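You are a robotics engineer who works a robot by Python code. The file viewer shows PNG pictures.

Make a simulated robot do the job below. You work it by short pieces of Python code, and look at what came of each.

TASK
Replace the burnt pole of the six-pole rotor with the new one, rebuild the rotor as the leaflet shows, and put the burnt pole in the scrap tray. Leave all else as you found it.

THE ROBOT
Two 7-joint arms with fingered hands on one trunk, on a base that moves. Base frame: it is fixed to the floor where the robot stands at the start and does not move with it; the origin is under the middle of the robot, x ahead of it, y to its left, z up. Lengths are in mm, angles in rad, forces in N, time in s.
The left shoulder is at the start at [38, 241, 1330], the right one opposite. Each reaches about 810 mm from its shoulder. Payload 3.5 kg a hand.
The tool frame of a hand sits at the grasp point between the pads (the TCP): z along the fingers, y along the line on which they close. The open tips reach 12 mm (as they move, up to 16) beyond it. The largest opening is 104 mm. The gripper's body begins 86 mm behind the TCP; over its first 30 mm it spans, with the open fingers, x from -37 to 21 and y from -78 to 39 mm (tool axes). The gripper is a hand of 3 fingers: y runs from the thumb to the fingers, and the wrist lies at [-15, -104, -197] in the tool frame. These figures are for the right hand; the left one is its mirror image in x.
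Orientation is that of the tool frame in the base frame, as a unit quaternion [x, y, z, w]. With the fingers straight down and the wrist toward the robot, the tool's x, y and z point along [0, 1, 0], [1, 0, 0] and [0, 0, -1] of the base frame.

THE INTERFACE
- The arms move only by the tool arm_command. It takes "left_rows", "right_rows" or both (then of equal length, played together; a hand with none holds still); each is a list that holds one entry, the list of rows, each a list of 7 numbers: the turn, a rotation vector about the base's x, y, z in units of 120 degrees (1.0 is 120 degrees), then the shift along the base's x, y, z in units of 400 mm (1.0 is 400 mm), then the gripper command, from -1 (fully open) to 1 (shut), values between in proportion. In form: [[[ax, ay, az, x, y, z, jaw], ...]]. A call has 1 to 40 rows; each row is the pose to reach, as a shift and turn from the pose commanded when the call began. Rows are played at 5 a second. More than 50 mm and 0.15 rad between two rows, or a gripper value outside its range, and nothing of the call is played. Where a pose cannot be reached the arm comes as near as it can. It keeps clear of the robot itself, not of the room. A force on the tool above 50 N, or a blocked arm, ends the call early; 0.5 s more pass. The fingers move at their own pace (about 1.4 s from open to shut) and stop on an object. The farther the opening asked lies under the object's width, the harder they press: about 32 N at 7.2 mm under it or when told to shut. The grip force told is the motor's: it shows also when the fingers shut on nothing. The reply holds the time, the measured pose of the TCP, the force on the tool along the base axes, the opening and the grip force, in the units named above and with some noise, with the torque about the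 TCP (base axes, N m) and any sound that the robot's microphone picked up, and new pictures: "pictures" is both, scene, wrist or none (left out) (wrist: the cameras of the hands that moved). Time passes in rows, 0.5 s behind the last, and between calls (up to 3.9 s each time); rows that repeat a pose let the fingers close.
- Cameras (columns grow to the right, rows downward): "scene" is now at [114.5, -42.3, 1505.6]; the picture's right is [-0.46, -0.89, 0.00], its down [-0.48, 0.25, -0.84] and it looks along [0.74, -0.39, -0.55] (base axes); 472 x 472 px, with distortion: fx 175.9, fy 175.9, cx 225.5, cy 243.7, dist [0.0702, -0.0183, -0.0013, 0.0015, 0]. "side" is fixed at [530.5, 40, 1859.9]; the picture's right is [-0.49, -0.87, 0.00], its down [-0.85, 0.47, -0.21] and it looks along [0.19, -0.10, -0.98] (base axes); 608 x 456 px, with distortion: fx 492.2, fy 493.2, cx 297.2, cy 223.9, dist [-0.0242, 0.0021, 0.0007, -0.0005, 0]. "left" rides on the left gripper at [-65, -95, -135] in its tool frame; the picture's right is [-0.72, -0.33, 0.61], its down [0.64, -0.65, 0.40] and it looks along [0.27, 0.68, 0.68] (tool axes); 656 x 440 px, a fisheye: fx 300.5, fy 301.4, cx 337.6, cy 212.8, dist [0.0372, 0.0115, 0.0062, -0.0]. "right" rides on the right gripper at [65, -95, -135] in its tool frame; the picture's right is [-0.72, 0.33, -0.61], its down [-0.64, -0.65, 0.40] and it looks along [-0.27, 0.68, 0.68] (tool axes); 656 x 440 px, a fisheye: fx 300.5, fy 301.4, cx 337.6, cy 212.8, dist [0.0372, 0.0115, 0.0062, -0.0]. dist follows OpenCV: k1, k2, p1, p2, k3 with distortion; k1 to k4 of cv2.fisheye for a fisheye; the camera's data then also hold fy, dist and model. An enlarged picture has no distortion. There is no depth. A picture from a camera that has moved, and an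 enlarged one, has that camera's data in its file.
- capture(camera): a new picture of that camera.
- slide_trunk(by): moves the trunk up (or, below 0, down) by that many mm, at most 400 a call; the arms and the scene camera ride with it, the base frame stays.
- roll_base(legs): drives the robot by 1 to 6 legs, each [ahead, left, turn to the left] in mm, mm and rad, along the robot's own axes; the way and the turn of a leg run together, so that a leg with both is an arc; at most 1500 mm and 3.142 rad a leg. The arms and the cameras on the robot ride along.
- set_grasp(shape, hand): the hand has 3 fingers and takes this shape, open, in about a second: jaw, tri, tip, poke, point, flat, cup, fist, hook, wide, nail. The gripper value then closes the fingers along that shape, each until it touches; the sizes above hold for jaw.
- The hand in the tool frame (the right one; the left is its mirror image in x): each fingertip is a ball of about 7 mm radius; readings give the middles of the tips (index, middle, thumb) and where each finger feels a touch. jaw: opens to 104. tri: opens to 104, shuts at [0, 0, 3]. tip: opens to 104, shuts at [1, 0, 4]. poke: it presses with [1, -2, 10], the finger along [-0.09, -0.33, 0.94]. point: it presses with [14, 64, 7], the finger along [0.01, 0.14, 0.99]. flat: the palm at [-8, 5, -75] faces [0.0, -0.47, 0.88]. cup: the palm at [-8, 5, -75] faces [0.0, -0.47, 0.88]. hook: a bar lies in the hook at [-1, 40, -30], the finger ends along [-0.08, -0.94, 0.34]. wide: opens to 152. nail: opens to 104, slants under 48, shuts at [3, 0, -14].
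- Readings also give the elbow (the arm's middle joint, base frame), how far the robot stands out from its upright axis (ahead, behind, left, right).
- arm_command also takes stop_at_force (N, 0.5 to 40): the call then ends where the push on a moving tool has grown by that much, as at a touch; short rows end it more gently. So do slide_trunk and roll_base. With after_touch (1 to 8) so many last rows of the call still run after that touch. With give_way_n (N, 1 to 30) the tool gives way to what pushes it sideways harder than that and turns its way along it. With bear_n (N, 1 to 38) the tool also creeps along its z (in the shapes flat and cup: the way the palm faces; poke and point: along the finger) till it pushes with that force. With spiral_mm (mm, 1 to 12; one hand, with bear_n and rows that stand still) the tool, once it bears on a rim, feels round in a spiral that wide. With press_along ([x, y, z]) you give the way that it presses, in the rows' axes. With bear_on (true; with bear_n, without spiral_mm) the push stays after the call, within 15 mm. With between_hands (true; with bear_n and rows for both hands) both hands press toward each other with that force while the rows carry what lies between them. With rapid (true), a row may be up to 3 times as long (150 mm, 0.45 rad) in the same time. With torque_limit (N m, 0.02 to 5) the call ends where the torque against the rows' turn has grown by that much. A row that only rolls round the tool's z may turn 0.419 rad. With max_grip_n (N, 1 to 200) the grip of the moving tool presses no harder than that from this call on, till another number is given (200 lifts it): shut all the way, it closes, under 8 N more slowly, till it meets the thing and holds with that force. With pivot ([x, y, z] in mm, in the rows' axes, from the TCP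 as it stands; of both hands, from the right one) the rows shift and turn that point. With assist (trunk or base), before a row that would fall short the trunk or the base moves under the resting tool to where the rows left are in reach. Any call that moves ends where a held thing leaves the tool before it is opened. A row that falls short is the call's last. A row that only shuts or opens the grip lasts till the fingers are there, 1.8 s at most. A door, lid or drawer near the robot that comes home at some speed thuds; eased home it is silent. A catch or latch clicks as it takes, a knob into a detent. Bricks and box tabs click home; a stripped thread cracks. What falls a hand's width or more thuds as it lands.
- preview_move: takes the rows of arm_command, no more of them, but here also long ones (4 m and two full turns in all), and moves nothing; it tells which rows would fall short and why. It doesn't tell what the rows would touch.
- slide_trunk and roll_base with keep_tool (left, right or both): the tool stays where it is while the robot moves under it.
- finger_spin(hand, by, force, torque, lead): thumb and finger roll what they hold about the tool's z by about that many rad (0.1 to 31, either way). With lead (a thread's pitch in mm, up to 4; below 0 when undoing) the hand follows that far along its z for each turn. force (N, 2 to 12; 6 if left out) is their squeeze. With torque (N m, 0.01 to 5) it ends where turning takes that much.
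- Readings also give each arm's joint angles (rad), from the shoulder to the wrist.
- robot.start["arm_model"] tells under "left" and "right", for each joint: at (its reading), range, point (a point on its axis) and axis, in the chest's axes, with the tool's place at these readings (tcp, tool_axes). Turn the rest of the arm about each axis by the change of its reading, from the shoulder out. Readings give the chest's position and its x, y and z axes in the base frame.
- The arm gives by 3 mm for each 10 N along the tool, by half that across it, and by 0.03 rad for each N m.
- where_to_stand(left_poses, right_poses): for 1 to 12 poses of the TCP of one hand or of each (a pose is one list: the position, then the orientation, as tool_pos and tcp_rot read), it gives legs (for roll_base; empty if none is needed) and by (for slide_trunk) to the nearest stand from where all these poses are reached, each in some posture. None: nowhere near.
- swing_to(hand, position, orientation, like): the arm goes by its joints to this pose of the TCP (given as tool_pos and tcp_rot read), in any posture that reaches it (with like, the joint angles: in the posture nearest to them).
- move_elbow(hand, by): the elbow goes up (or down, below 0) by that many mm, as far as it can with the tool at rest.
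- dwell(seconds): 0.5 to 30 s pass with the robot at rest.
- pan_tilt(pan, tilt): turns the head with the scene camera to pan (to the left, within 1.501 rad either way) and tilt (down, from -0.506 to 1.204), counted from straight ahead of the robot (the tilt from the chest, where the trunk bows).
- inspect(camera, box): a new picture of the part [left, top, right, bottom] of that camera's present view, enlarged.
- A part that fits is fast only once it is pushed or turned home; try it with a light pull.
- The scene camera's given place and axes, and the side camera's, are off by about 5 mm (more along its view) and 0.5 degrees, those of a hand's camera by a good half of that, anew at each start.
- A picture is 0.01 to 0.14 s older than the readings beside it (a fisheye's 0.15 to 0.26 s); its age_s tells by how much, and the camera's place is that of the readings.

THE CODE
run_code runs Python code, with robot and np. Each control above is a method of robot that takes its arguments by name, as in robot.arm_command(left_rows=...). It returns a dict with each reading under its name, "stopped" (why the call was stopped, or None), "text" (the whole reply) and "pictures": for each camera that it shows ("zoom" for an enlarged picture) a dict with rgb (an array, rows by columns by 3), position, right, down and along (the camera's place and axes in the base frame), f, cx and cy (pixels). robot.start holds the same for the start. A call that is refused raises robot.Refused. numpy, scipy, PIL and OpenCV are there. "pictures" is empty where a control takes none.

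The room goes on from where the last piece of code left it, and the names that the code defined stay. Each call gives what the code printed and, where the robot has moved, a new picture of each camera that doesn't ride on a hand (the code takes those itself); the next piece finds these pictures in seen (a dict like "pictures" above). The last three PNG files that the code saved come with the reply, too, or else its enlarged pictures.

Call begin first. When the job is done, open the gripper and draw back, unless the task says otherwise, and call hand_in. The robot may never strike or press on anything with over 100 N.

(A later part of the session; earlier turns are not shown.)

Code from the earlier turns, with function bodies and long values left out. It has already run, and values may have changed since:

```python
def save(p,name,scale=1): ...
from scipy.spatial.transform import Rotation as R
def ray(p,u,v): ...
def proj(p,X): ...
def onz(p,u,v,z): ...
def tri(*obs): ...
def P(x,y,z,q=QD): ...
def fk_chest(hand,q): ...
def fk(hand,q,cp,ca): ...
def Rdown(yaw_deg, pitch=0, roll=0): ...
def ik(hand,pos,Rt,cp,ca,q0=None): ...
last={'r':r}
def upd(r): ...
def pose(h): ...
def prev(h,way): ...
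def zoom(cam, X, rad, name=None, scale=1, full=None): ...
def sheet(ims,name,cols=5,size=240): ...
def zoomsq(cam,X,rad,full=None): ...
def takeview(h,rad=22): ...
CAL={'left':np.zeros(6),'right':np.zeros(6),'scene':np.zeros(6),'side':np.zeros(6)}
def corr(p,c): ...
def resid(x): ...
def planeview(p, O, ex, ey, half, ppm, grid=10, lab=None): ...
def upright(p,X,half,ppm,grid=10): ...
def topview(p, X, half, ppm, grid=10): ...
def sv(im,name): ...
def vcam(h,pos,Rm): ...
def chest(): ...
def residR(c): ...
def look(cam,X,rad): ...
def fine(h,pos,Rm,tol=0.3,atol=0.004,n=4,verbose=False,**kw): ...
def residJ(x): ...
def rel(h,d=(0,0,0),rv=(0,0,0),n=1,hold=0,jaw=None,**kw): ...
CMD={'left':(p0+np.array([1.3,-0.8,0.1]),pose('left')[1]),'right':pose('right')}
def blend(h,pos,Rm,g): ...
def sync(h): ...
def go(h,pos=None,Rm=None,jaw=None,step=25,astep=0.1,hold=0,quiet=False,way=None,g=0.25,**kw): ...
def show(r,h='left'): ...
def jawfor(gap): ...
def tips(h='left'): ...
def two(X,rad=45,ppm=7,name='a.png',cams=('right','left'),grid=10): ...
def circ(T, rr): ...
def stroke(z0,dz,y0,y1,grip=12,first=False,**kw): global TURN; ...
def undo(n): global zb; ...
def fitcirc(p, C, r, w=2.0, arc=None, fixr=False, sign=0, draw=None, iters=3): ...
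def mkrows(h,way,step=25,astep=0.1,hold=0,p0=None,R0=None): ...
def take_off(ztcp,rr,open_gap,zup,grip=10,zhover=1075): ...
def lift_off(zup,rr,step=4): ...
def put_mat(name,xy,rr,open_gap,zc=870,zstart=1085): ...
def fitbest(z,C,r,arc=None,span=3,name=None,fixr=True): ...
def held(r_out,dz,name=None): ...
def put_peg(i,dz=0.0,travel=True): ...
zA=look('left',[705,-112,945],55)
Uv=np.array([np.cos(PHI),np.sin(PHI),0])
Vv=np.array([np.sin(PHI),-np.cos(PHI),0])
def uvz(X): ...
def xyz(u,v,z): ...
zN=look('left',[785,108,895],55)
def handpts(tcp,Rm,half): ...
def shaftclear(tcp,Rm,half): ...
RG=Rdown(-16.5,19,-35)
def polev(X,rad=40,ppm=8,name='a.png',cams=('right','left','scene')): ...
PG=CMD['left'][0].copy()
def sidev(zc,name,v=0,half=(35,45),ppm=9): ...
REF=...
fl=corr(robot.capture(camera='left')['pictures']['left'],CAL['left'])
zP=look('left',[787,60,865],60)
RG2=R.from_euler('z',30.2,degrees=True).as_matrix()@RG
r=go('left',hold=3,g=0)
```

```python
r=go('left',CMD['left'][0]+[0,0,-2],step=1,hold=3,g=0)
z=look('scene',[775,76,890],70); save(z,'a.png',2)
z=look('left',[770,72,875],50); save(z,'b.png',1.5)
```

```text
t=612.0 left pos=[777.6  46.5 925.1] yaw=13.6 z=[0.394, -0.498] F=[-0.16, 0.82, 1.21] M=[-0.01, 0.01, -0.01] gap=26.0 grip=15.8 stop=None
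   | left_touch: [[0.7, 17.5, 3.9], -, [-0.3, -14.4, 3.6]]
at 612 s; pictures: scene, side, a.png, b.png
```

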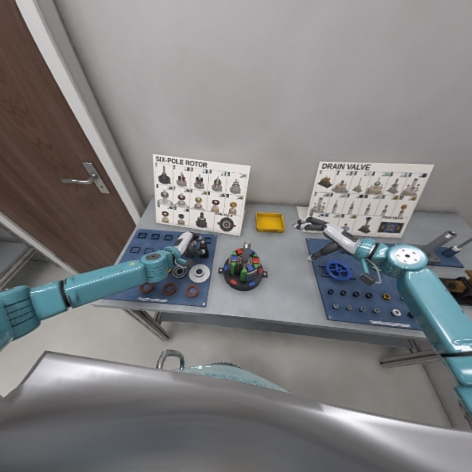

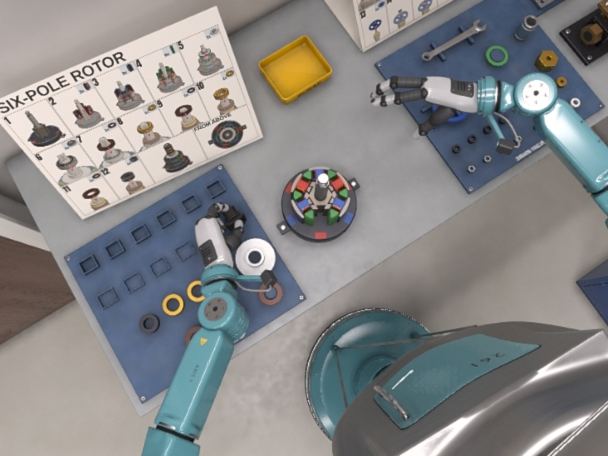

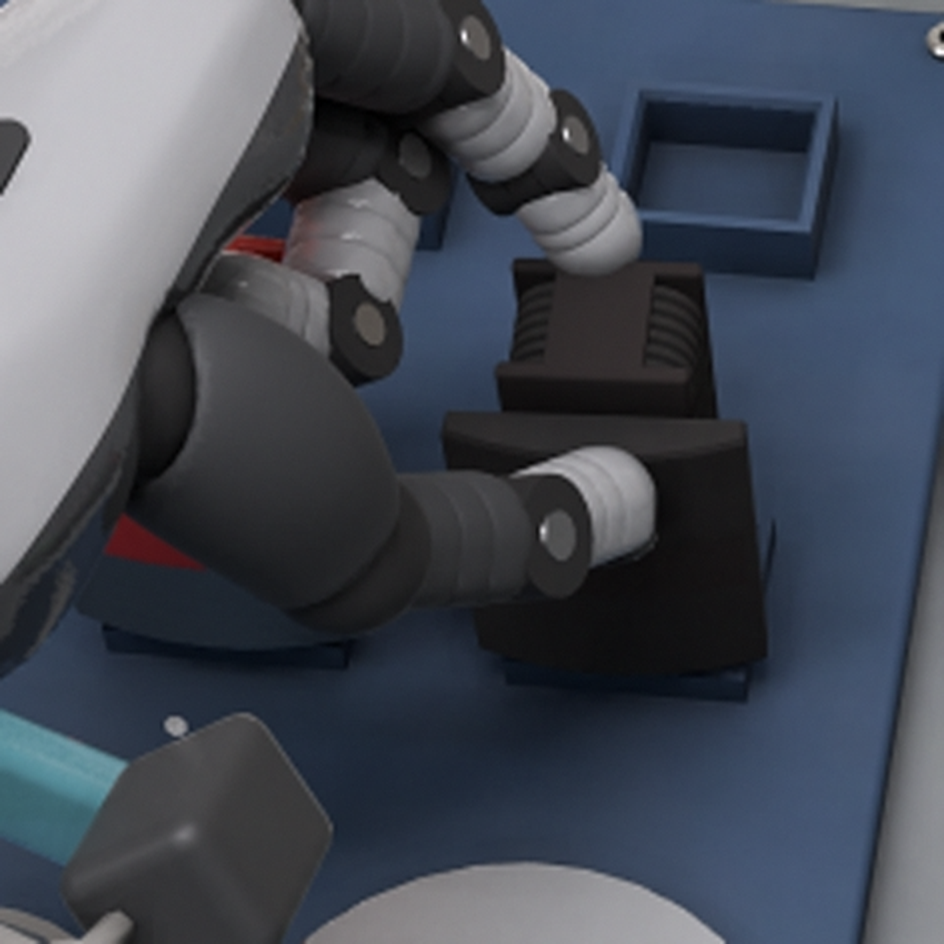

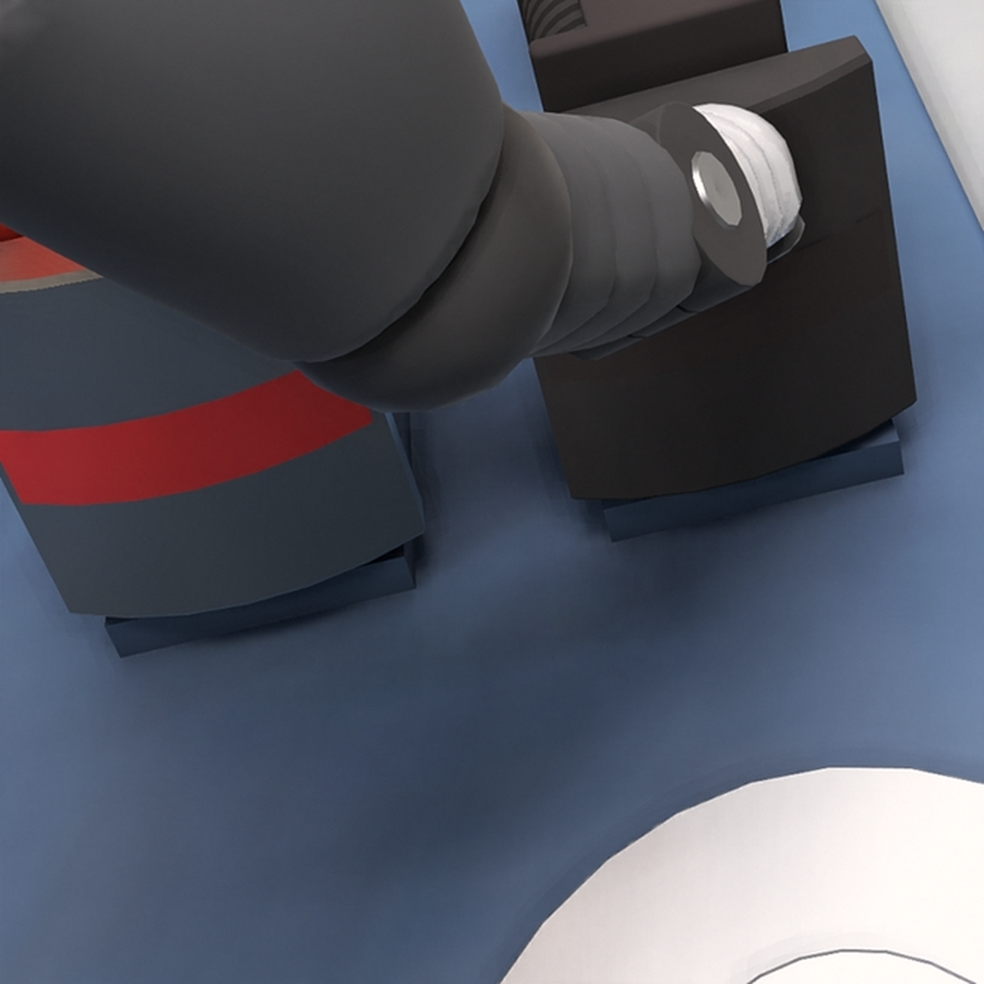

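```python
r=go('left',CMD['left'][0]+[0,0,0.5],g=0,quiet=True)
r=go('left',jaw=jawfor(44),hold=2,g=0)
r=go('left',CMD['left'][0]+[0,0,45],step=6,hold=1)
r=go('left',[735,105,985],step=12,hold=2)
n1=look('left',[780,104,900],48); save(n1,'a.png',1.5); print(n1['position'])
r=go('left',way=[([760,110,1010],Rdown(-10,0,0),None),([840,160,1000],None,None)],step=15,hold=2)
n2=look('left',[780,104,910],48); save(n2,'b.png',1.5); print(n2['position'])
```

```text
t=615.0 left pos=[777.3  46.8 925.4] yaw=13.6 z=[0.394, -0.498] F=[-0.15, 0.26, -0.3] M=[0.0, 0.01, 0.01] gap=43.5 grip=0.1 stop=None
t=616.9 left pos=[777.4  47.6 967.2] yaw=13.7 z=[0.395, -0.498] F=[0.1, 0.2, -0.1] M=[0.0, 0.04, 0.0] gap=43.5 grip=0.1 stop=None
t=618.8 left pos=[735.5 105.4 985.3] yaw=13.7 z=[0.397, -0.498] F=[-0.29, -0.1, 0.73] M=[0.01, -0.02, 0.02] gap=43.5 grip=0.0 stop=None
[ 592.31   98.49 1098.57]
t=622.5 left pos=[ 840.8  160.8 1001.4] yaw=-9.8 z=[0.002, 0.007] F=[-0.06, 0.56, 0.38] M=[0.0, 0.0, 0.01] gap=43.5 grip=0.1 stop=None
[ 734.06  110.69 1140.47]
at 623 s; pictures: scene, side, a.png, b.png
```

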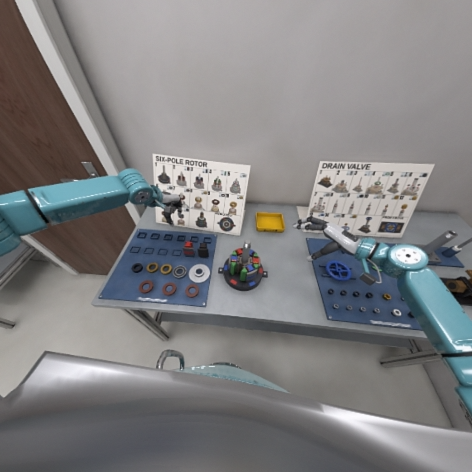

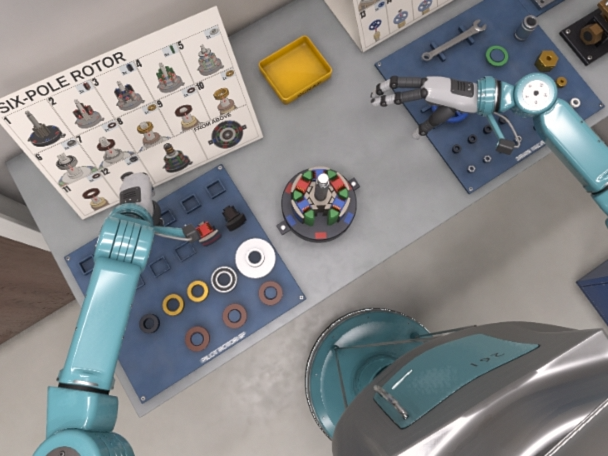

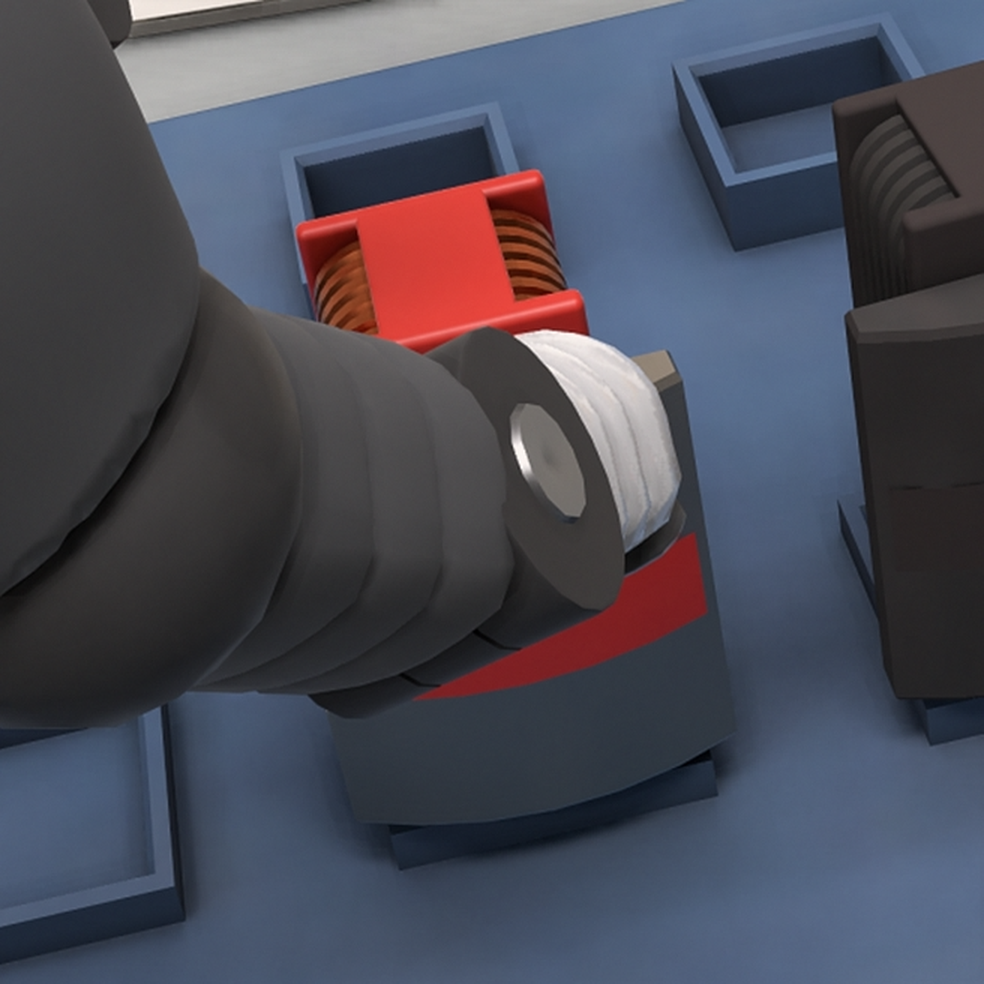

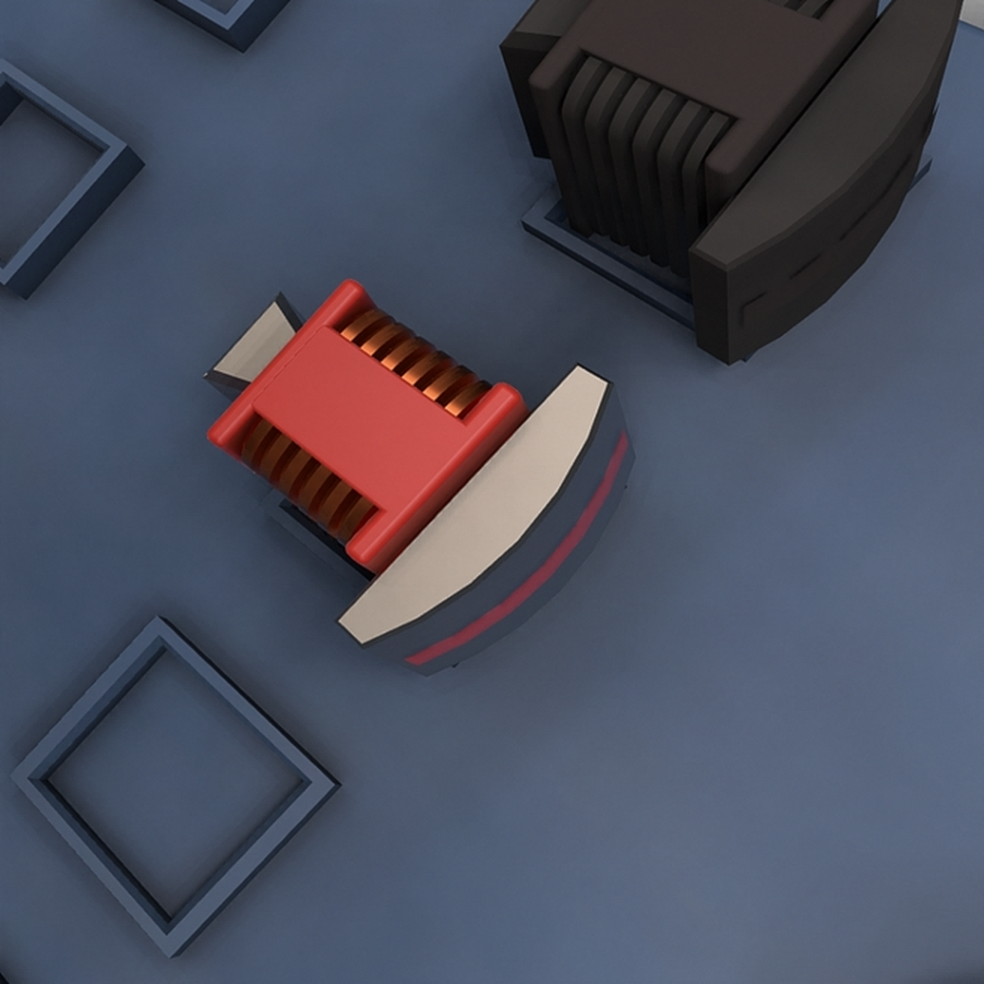

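```python
pts=[]
for a,b in [((357,220),(256,414)),((483,191),(335,330)),((514,301),(464,419)),((379,336),(385,511))]:
    X,e=tri((n1,a[0]/1.5,a[1]/1.5),(n2,b[0]/1.5,b[1]/1.5)); pts.append(X); print(X,e)
pts=np.array(pts); NC=pts.mean(0); d=(pts[2]+pts[3]-pts[0]-pts[1]); print(NC,np.degrees(np.arctan2(d[1],d[0]))%360)
a=onz(n2,577/1.5,365/1.5,NC[2]-8); b=onz(n2,338/1.5,622/1.5,NC[2]-8); d=b-a; print(a,b,np.degrees(np.arctan2(d[1],d[0]))+90)
# same corners on the burnt pole while it was in the rotor
for a in [(385,492),(474,444),(567,548),(477,603)]: print(uvz(onz(zA,a[0]/1.5,a[1]/1.5,950.3)))
sv(topview(n2,[780,104,NC[2]],30,14),'a.png')
```

```text
[787.2  112.67 929.4 ] [0.27, 0.27]
[787.86  98.83 929.64] [0.02, 0.02]
[772.54  97.66 928.38] [0.17, 0.17]
[771.15 111.55 928.3 ] [0.11, 0.11]
[779.69 105.18 928.93] 184.19447002577002
[770.38  84.02 920.93] [767.49 125.07 920.93] 184.0298812579461
[ 32.83   5.8  950.3 ]
[ 33.    -8.16 950.3 ]
[ 48.09  -7.9  950.3 ]
[ 48.79   6.15 950.3 ]
at 623 s; pictures: a.png
```

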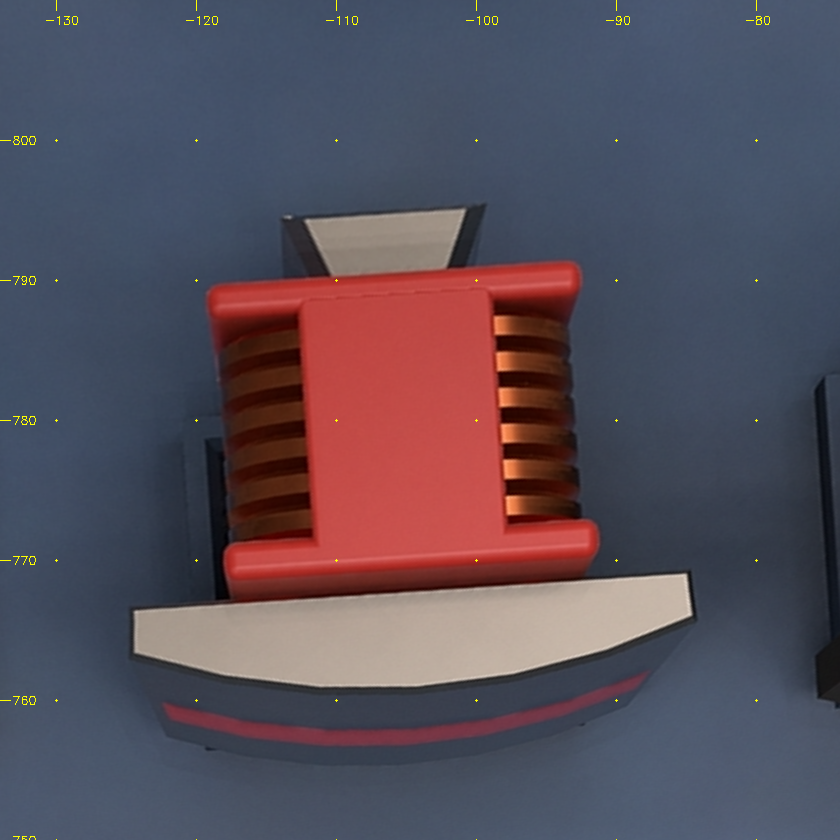

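```python
RG3=R.from_euler('z',30.6,degrees=True).as_matrix()@RG
U3=np.array([np.cos(np.radians(184.1)),np.sin(np.radians(184.1)),0]); V3=np.array([U3[1],-U3[0],0])
def uvz3(X): d=np.array(X)-[779.8,105.2,928.9]; return np.array([d@U3+40.2,d@V3-0.5,d[2]+950.3])
TN=np.array([773.75,107.8,922.0])+1.5*RG3[:,1]-[0,0,0.5]
r=go('left',way=[([780,115,1010],None,jawfor(42)),([775,110,985],RG3,None),(TN+[0,0,16],None,None)],step=12,hold=2)
r=go('left',TN+[0,0,1],step=2,hold=2,stop_at_force=2,g=0.2)
print([uvz3(t) for t in tips()])
polev([780,105,920],rad=36,ppm=7.5,cams=('left','scene','right'))
```

```text
t=627.6 left pos=[774.2 108.2 937.8] yaw=14.0 z=[0.393, -0.489] F=[0.31, 0.03, -0.2] M=[-0.05, 0.02, -0.03] gap=42.5 grip=0.1 stop=None
t=629.7 left pos=[775.8 108.3 922.7] yaw=14.0 z=[0.393, -0.489] F=[0.06, 0.68, -0.16] M=[-0.02, -0.02, 0.0] gap=42.5 grip=0.0 stop=None
[array([ 16.26,   5.75, 949.64]), array([ 64.58,  34.06, 974.61]), array([ 70.32,  -2.98, 932.69])]
at 630 s; pictures: scene, side, a.png
```

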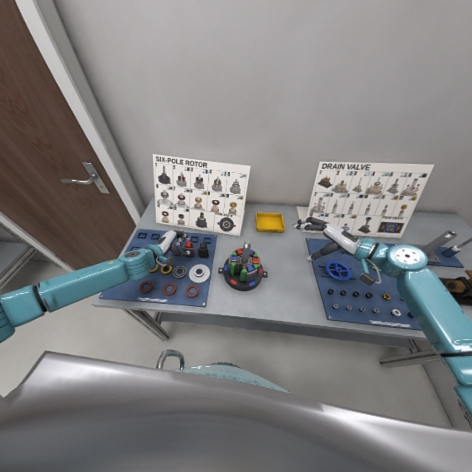

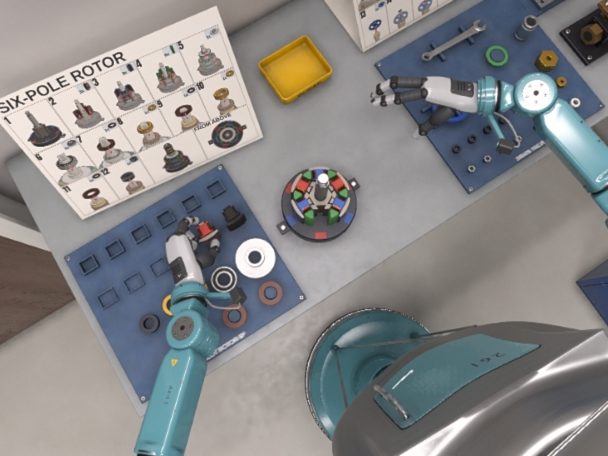

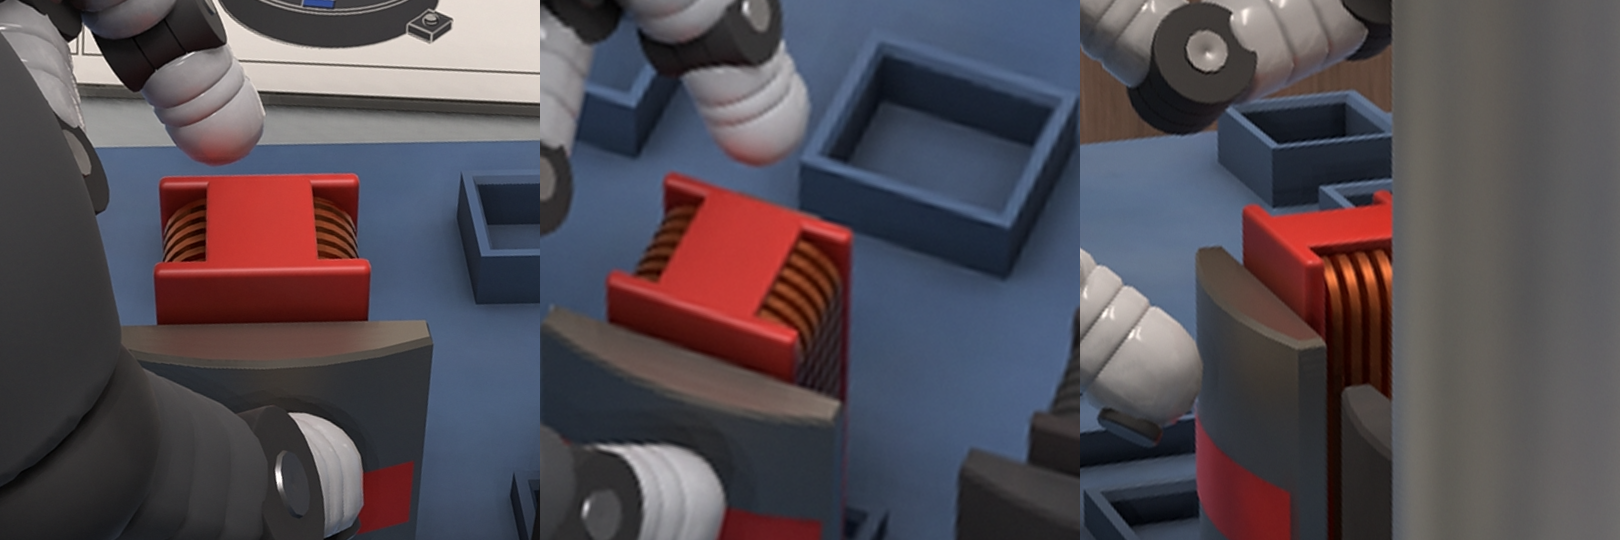

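```python
r=go('left',jaw=jawfor(36),hold=1,g=0,quiet=True)
r=go('left',jaw=1,hold=8,g=0,max_grip_n=5); print([uvz3(t) for t in tips()],r['left_fingertips'])
r=go('left',jaw=1,hold=6,g=0,max_grip_n=16); print([uvz3(t) for t in tips()],r['left_fingertips'])
polev([780,105,920],rad=36,ppm=7.5,cams=('left','scene','right'))
```

```text
t=634.0 left pos=[775.3 107.9 922.2] yaw=14.0 z=[0.393, -0.489] F=[-0.47, -0.33, 0.65] M=[0.02, 0.0, -0.04] gap=26.2 grip=2.7 stop=None
   | left_touch: [[0.9, 17.0, 5.0], -, [1.8, -16.7, 4.6]]
[array([ 24.26,   4.46, 947.35]), array([ 66.81,  36.44, 980.5 ]), array([ 64.37,  -1.98, 933.86])] [[0.4, 20.4, 3.3], [7.8, -3.5, -54.2], [0.7, -22.4, 2.8]]
t=635.5 left pos=[775.3 108.  922.4] yaw=14.0 z=[0.393, -0.489] F=[-0.24, -0.42, 1.03] M=[-0.02, -0.03, 0.02] gap=22.9 grip=7.1 stop=None
   | left_touch: [[0.8, 16.6, 4.3], -, [0.6, -15.8, 5.6]]
[array([ 23.94,   3.38, 946.29]), array([ 66.96,  39.15, 983.27]), array([ 64.03,  -2.35, 934.27])] [[0.1, 20.1, 5.0], [8.6, -2.4, -57.6], [0.2, -22.1, 3.0]]
at 636 s; pictures: scene, side, a.png
```

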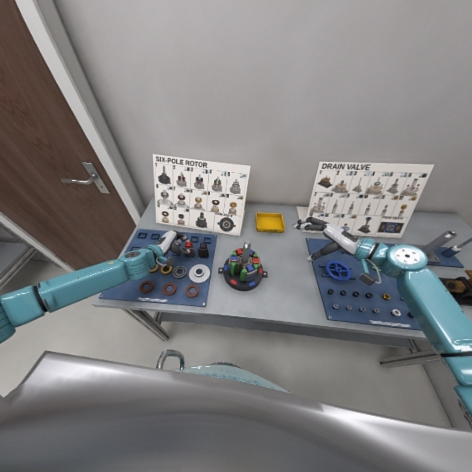

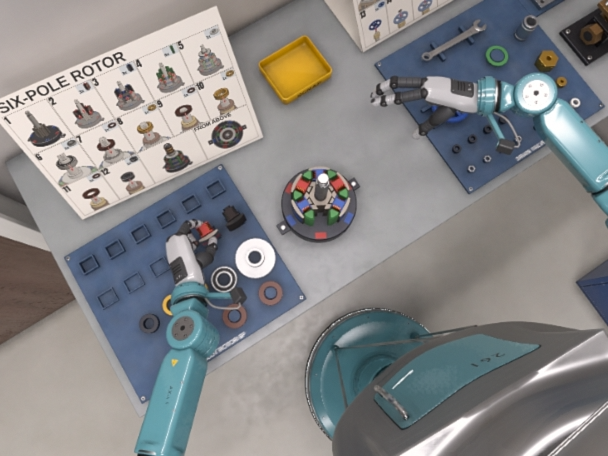

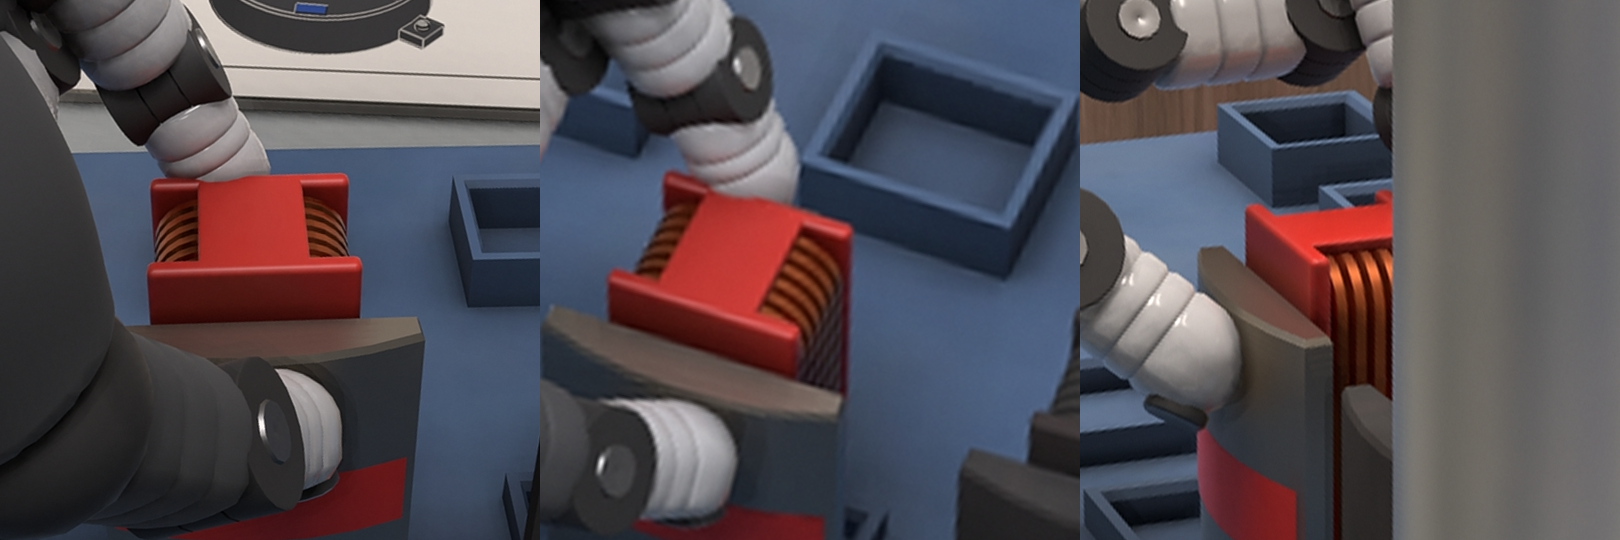

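```python
PN=CMD['left'][0].copy()
r=go('left',PN+[0,0,4],step=0.8,hold=6,g=0)
r=go('left',PN+[0,0,16],step=2,hold=4,g=0); print([uvz3(t) for t in tips()],r['left_fingertips'])
polev([780,105,915],rad=48,ppm=5.6,cams=('left','scene','right'))
```

```text
t=637.8 left pos=[775.1 108.8 924.3] yaw=14.0 z=[0.393, -0.488] F=[-0.55, -0.11, -3.56] M=[-0.01, 0.05, -0.03] gap=23.0 grip=15.9 stop=None
   | left_touch: [[1.0, 15.1, 3.6], -, [1.2, -16.9, 5.6]]
t=639.9 left pos=[775.6 109.2 937.4] yaw=14.0 z=[0.395, -0.488] F=[0.36, 0.25, -3.49] M=[0.0, 0.02, -0.02] gap=23.0 grip=15.4 stop=None
   | left_touch: [[1.1, 16.2, 3.6], -, [0.7, -17.1, 5.0]]
[array([ 24.55,   5.1 , 962.09]), array([ 67.81,  40.17, 999.59]), array([ 62.59,  -0.8 , 950.09])] [[0.1, 19.5, 3.8], [7.7, -3.0, -59.0], [0.1, -20.8, 2.5]]
at 640 s; pictures: scene, side, a.png
```

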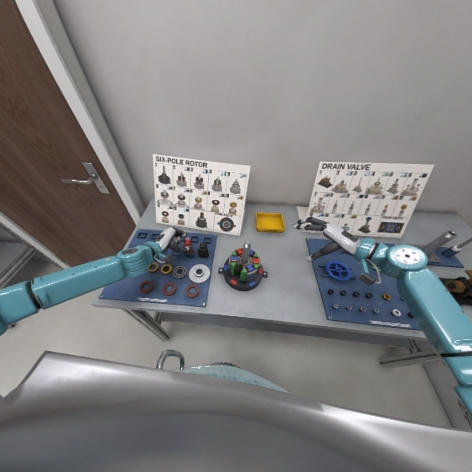

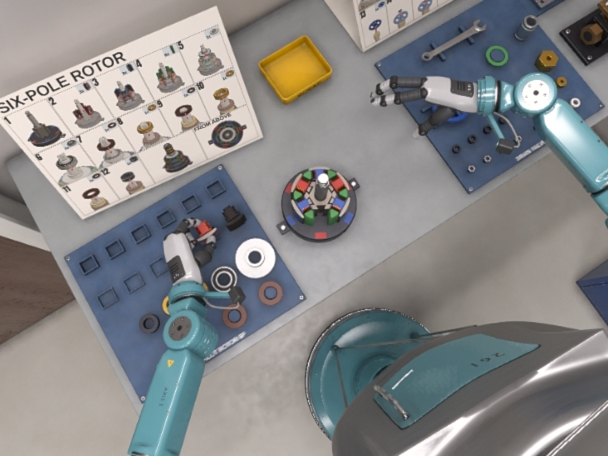

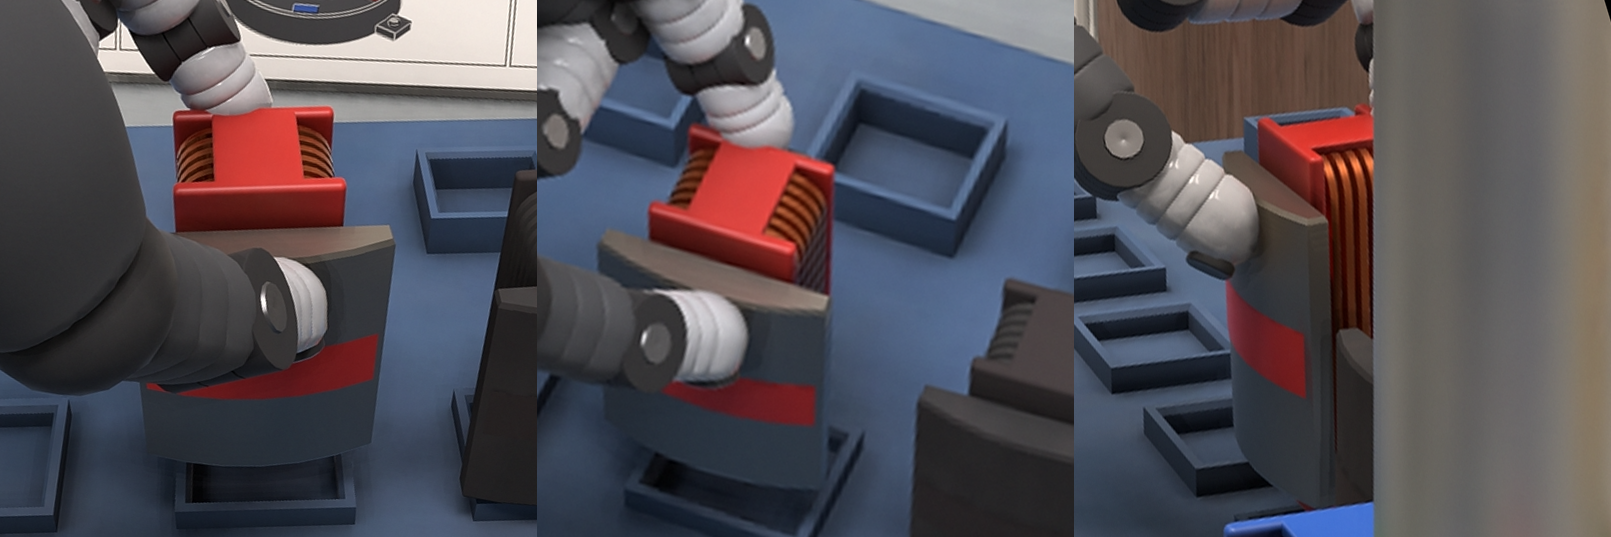

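```python
r=go('left',way=[(PN+[0,0,105],None,None),([715,10,1032],RG,None),([690,-35,1032],None,None)],step=10,astep=0.06,hold=2)
print(r['left_fingertips'])
zS=look('left',xyz(35,0,935),48); zT=look('side',xyz(30,0,945),48)
sv(planeview(zS,xyz(38,0,949.7),-Vv,-Uv,32,12,10,lab=(0,-38)),'a.png')
save(zT,'b.png',1.5)
sv(planeview(zA,xyz(38,0,949.7),-Vv,-Uv,32,12,10,lab=(0,-38)),'c.png')
```

```text
t=645.8 left pos=[ 689.6  -35.1 1032.5] yaw=-16.5 z=[0.095, -0.625] F=[0.01, 0.04, -3.42] M=[0.02, 0.02, 0.0] gap=23.0 grip=16.1 stop=None
   | left_touch: [[0.9, 16.1, 4.7], -, [1.1, -16.2, 4.1]]
[[0.1, 19.5, 3.8], [7.7, -3.0, -59.0], [0.1, -20.8, 2.5]]
at 646 s; pictures: scene, side, a.png, b.png, c.png
```

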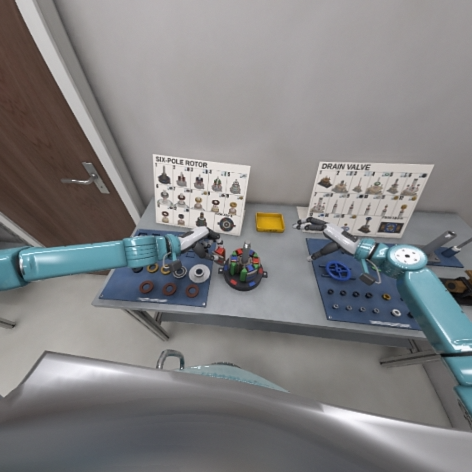

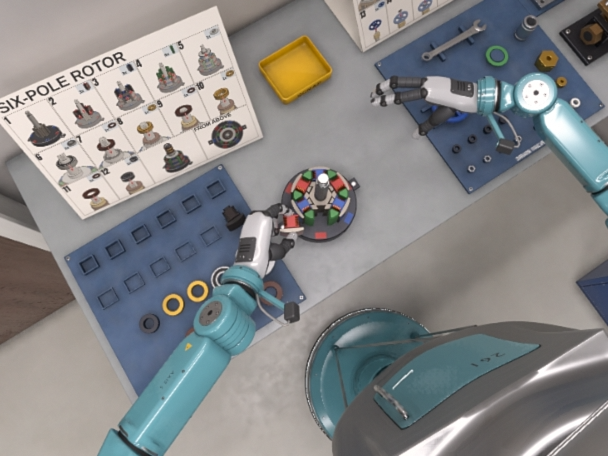

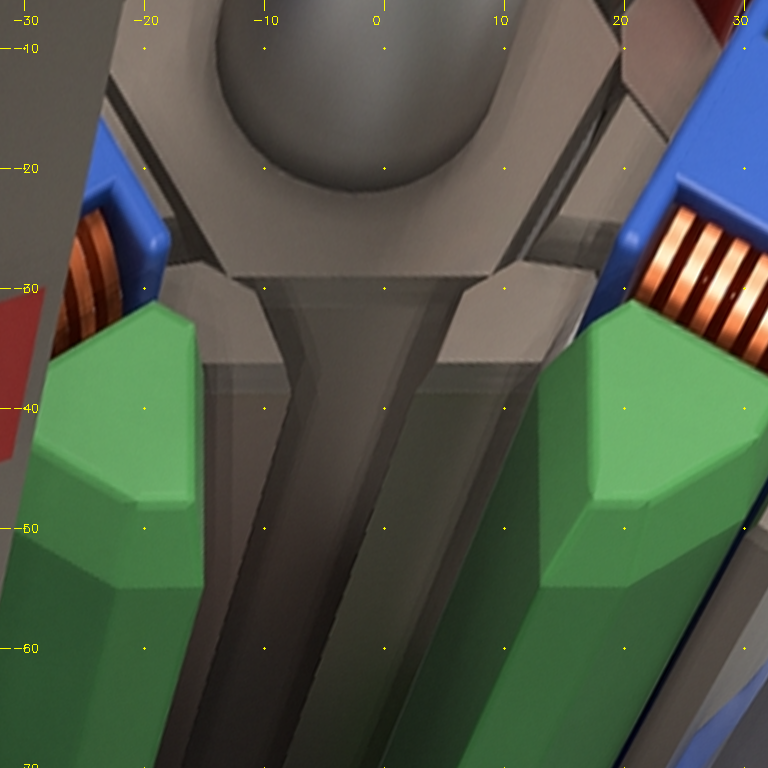

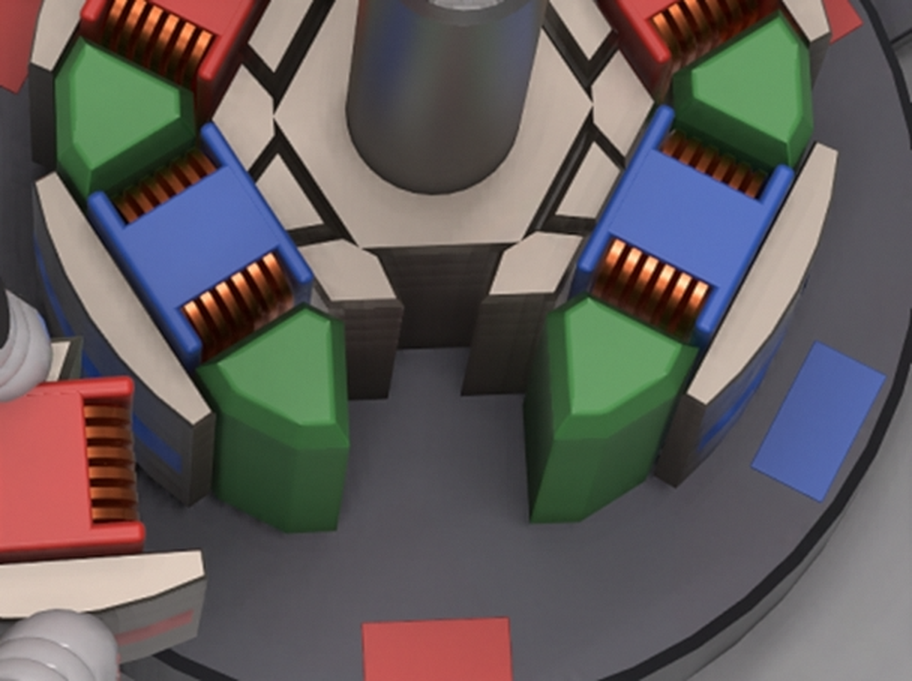

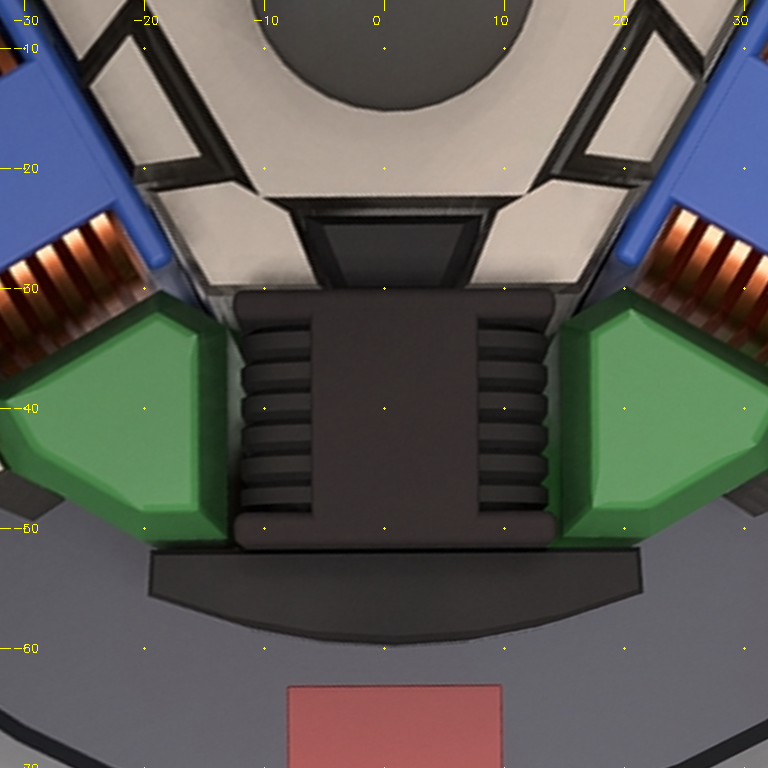

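```python
pR=REF['pose'][0]
TI=np.array([689.8,-101.2,1025.0])
r=go('left',way=[(TI+14*Uv+[0,0,5],None,None),(TI+2*Uv,None,None)],step=7,hold=2,stop_at_force=4)
r=go('left',TI,step=2,hold=2,stop_at_force=4)
def cmpref(name='a.png'):
    zr=look('right',xyz(42,0,985),56); zl=look('left',xyz(45,0,985),56)
    a=[planeview(z,xyz(42,0,985),-Uv,[0,0,1],(32,50),7,10,lab=(-42,985)) for z in (REF['right'],zr)]
    sv(np.concatenate(a,1),name)
    b=[planeview(z,xyz(54,0,985),-Vv,[0,0,1],(32,50),7,10,lab=(0,985)) for z in (REF['left'],zl)]
    sv(np.concatenate(b,1),'b.png')
cmpref()
```

```text
t=649.3 left pos=[ 687.8  -99.4 1025.1] yaw=-16.5 z=[0.095, -0.625] F=[-0.01, 0.15, -3.9] M=[-0.01, 0.01, -0.03] gap=23.0 grip=16.7 stop=None
   | left_touch: [[0.6, 16.6, 5.0], -, [0.7, -16.4, 4.0]]
t=650.3 left pos=[ 689.8 -102.1 1023.8] yaw=-16.5 z=[0.095, -0.625] F=[-0.47, -0.12, -3.55] M=[0.0, 0.05, 0.0] gap=23.0 grip=15.7 stop=None
   | left_touch: [[0.6, 16.2, 5.1], -, [0.6, -16.1, 3.9]]
at 650 s; pictures: scene, side, a.png, b.png
```

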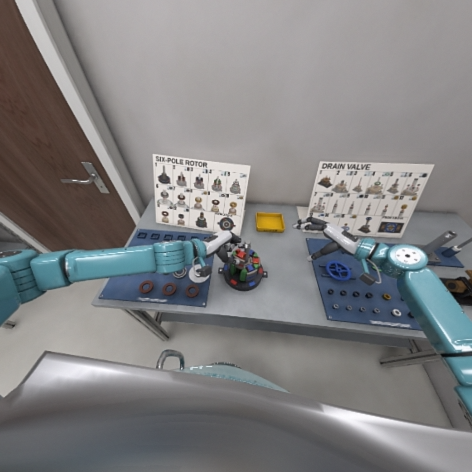

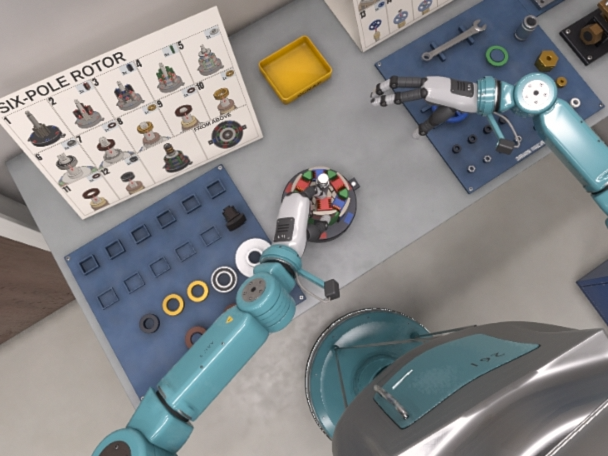

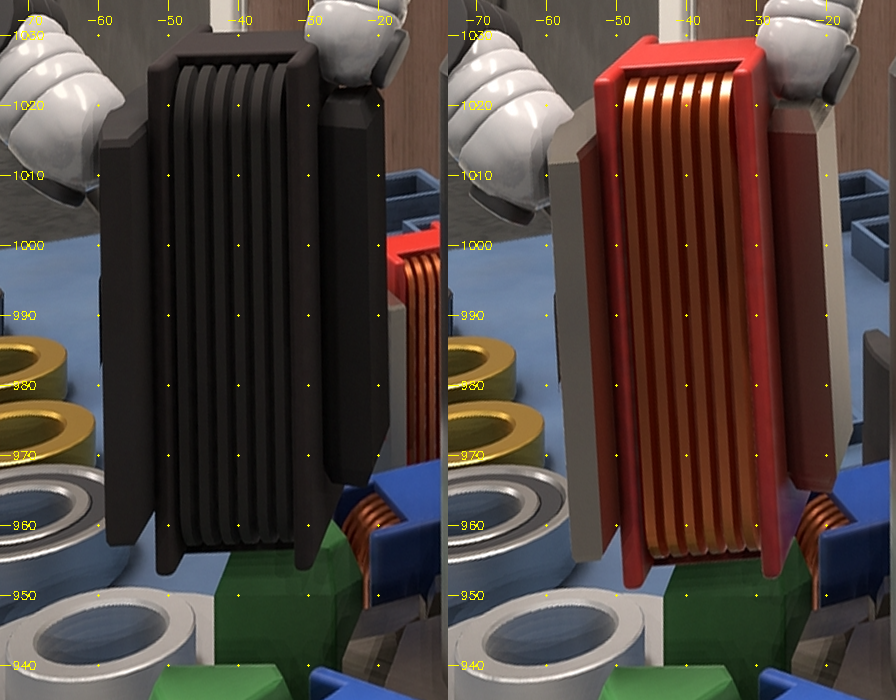

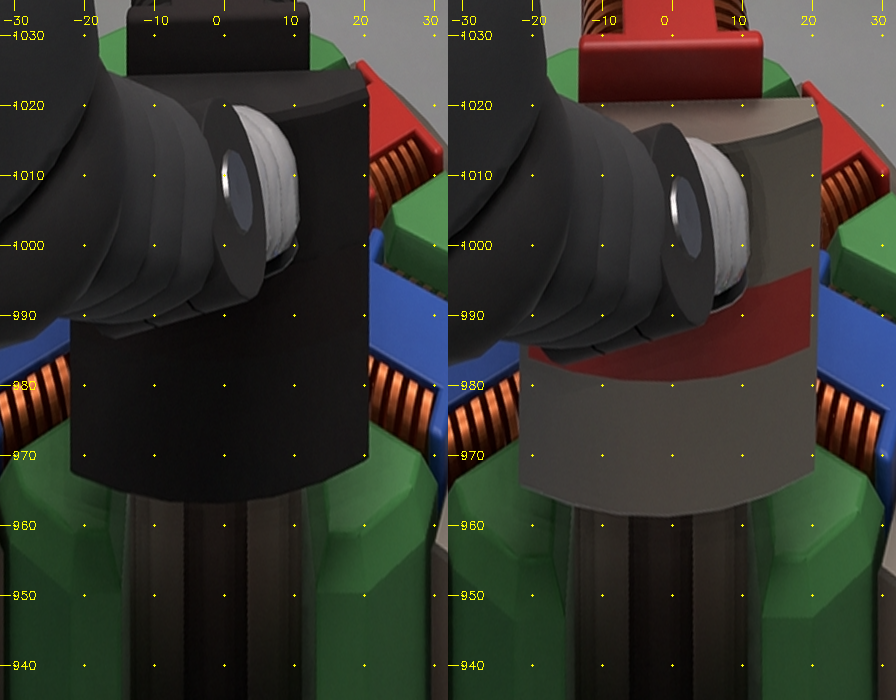

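```python
def turn_about(h,piv,rv,shift=(0,0,0),**kw):
    p,Rm=CMD[h]; Q=R.from_rotvec(rv).as_matrix()
    return go(h,piv+Q@(p-piv)+np.array(shift),Q@Rm,**kw)
r=turn_about('left',xyz(40,0,1015),np.radians(2.8)*Vv+np.radians(1.0)*Uv,0.4*Vv,astep=0.015,hold=3)
cmpref()
```

```text
t=651.8 left pos=[ 690.8 -101.  1025.6] yaw=-16.1 z=[0.055, -0.625] F=[-0.36, -0.1, -3.39] M=[0.0, 0.0, -0.03] gap=23.0 grip=15.7 stop=None
   | left_touch: [[1.5, 16.7, 5.2], -, [-0.3, -15.8, 4.1]]
at 652 s; pictures: scene, side, a.png, b.png
```

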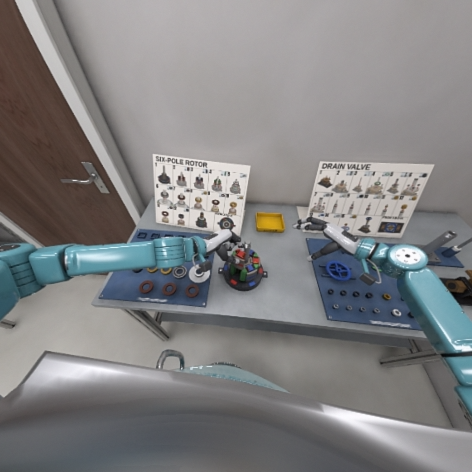

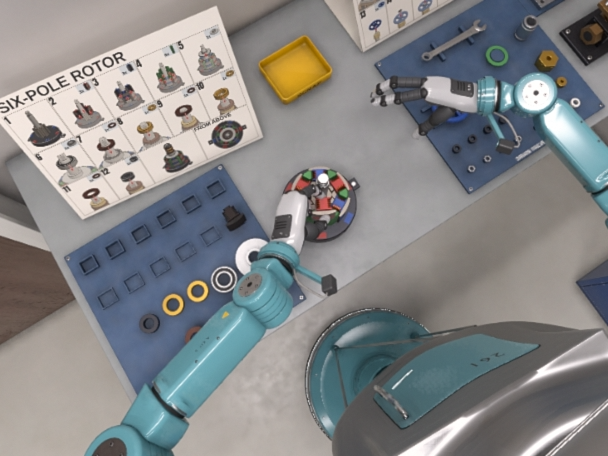

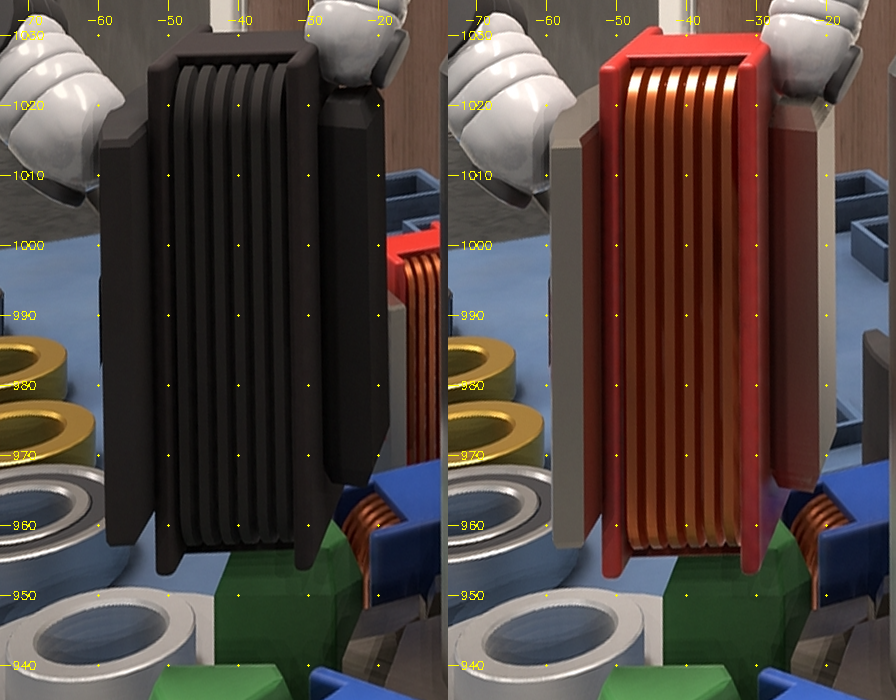

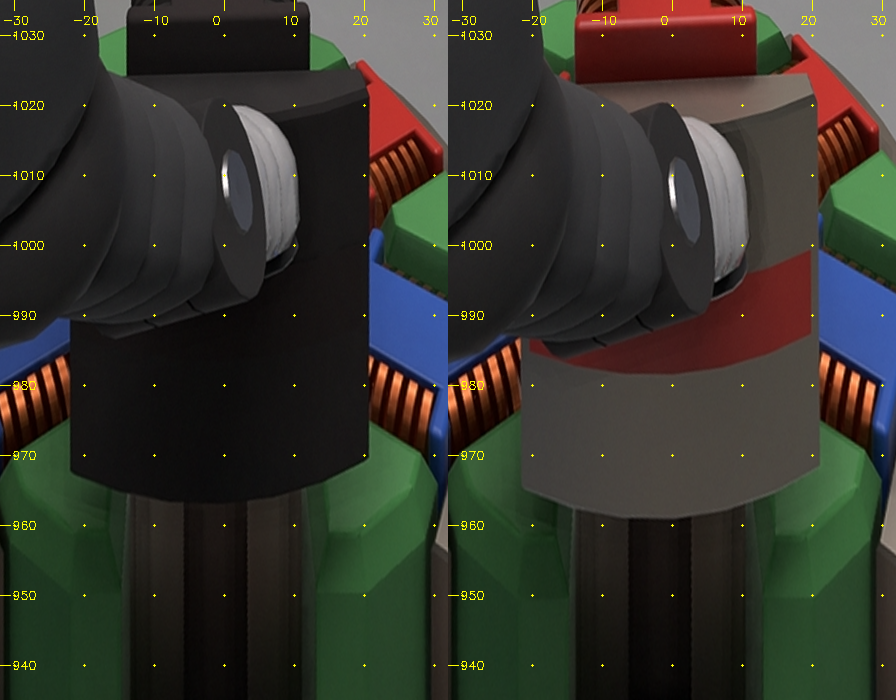

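```python
zT2=look('side',xyz(45,0,985),60)
im=planeview(zT2,xyz(45,0,1025),-Vv,-Uv,48,9,0); sv(im,'a.png')
zl=look('left',xyz(42,0,1022),34); sv(planeview(zl,xyz(42,0,1030),-Vv,-Uv,28,14,10,lab=(0,-42)),'b.png')
```

```text
at 652 s; pictures: a.png, b.png
```

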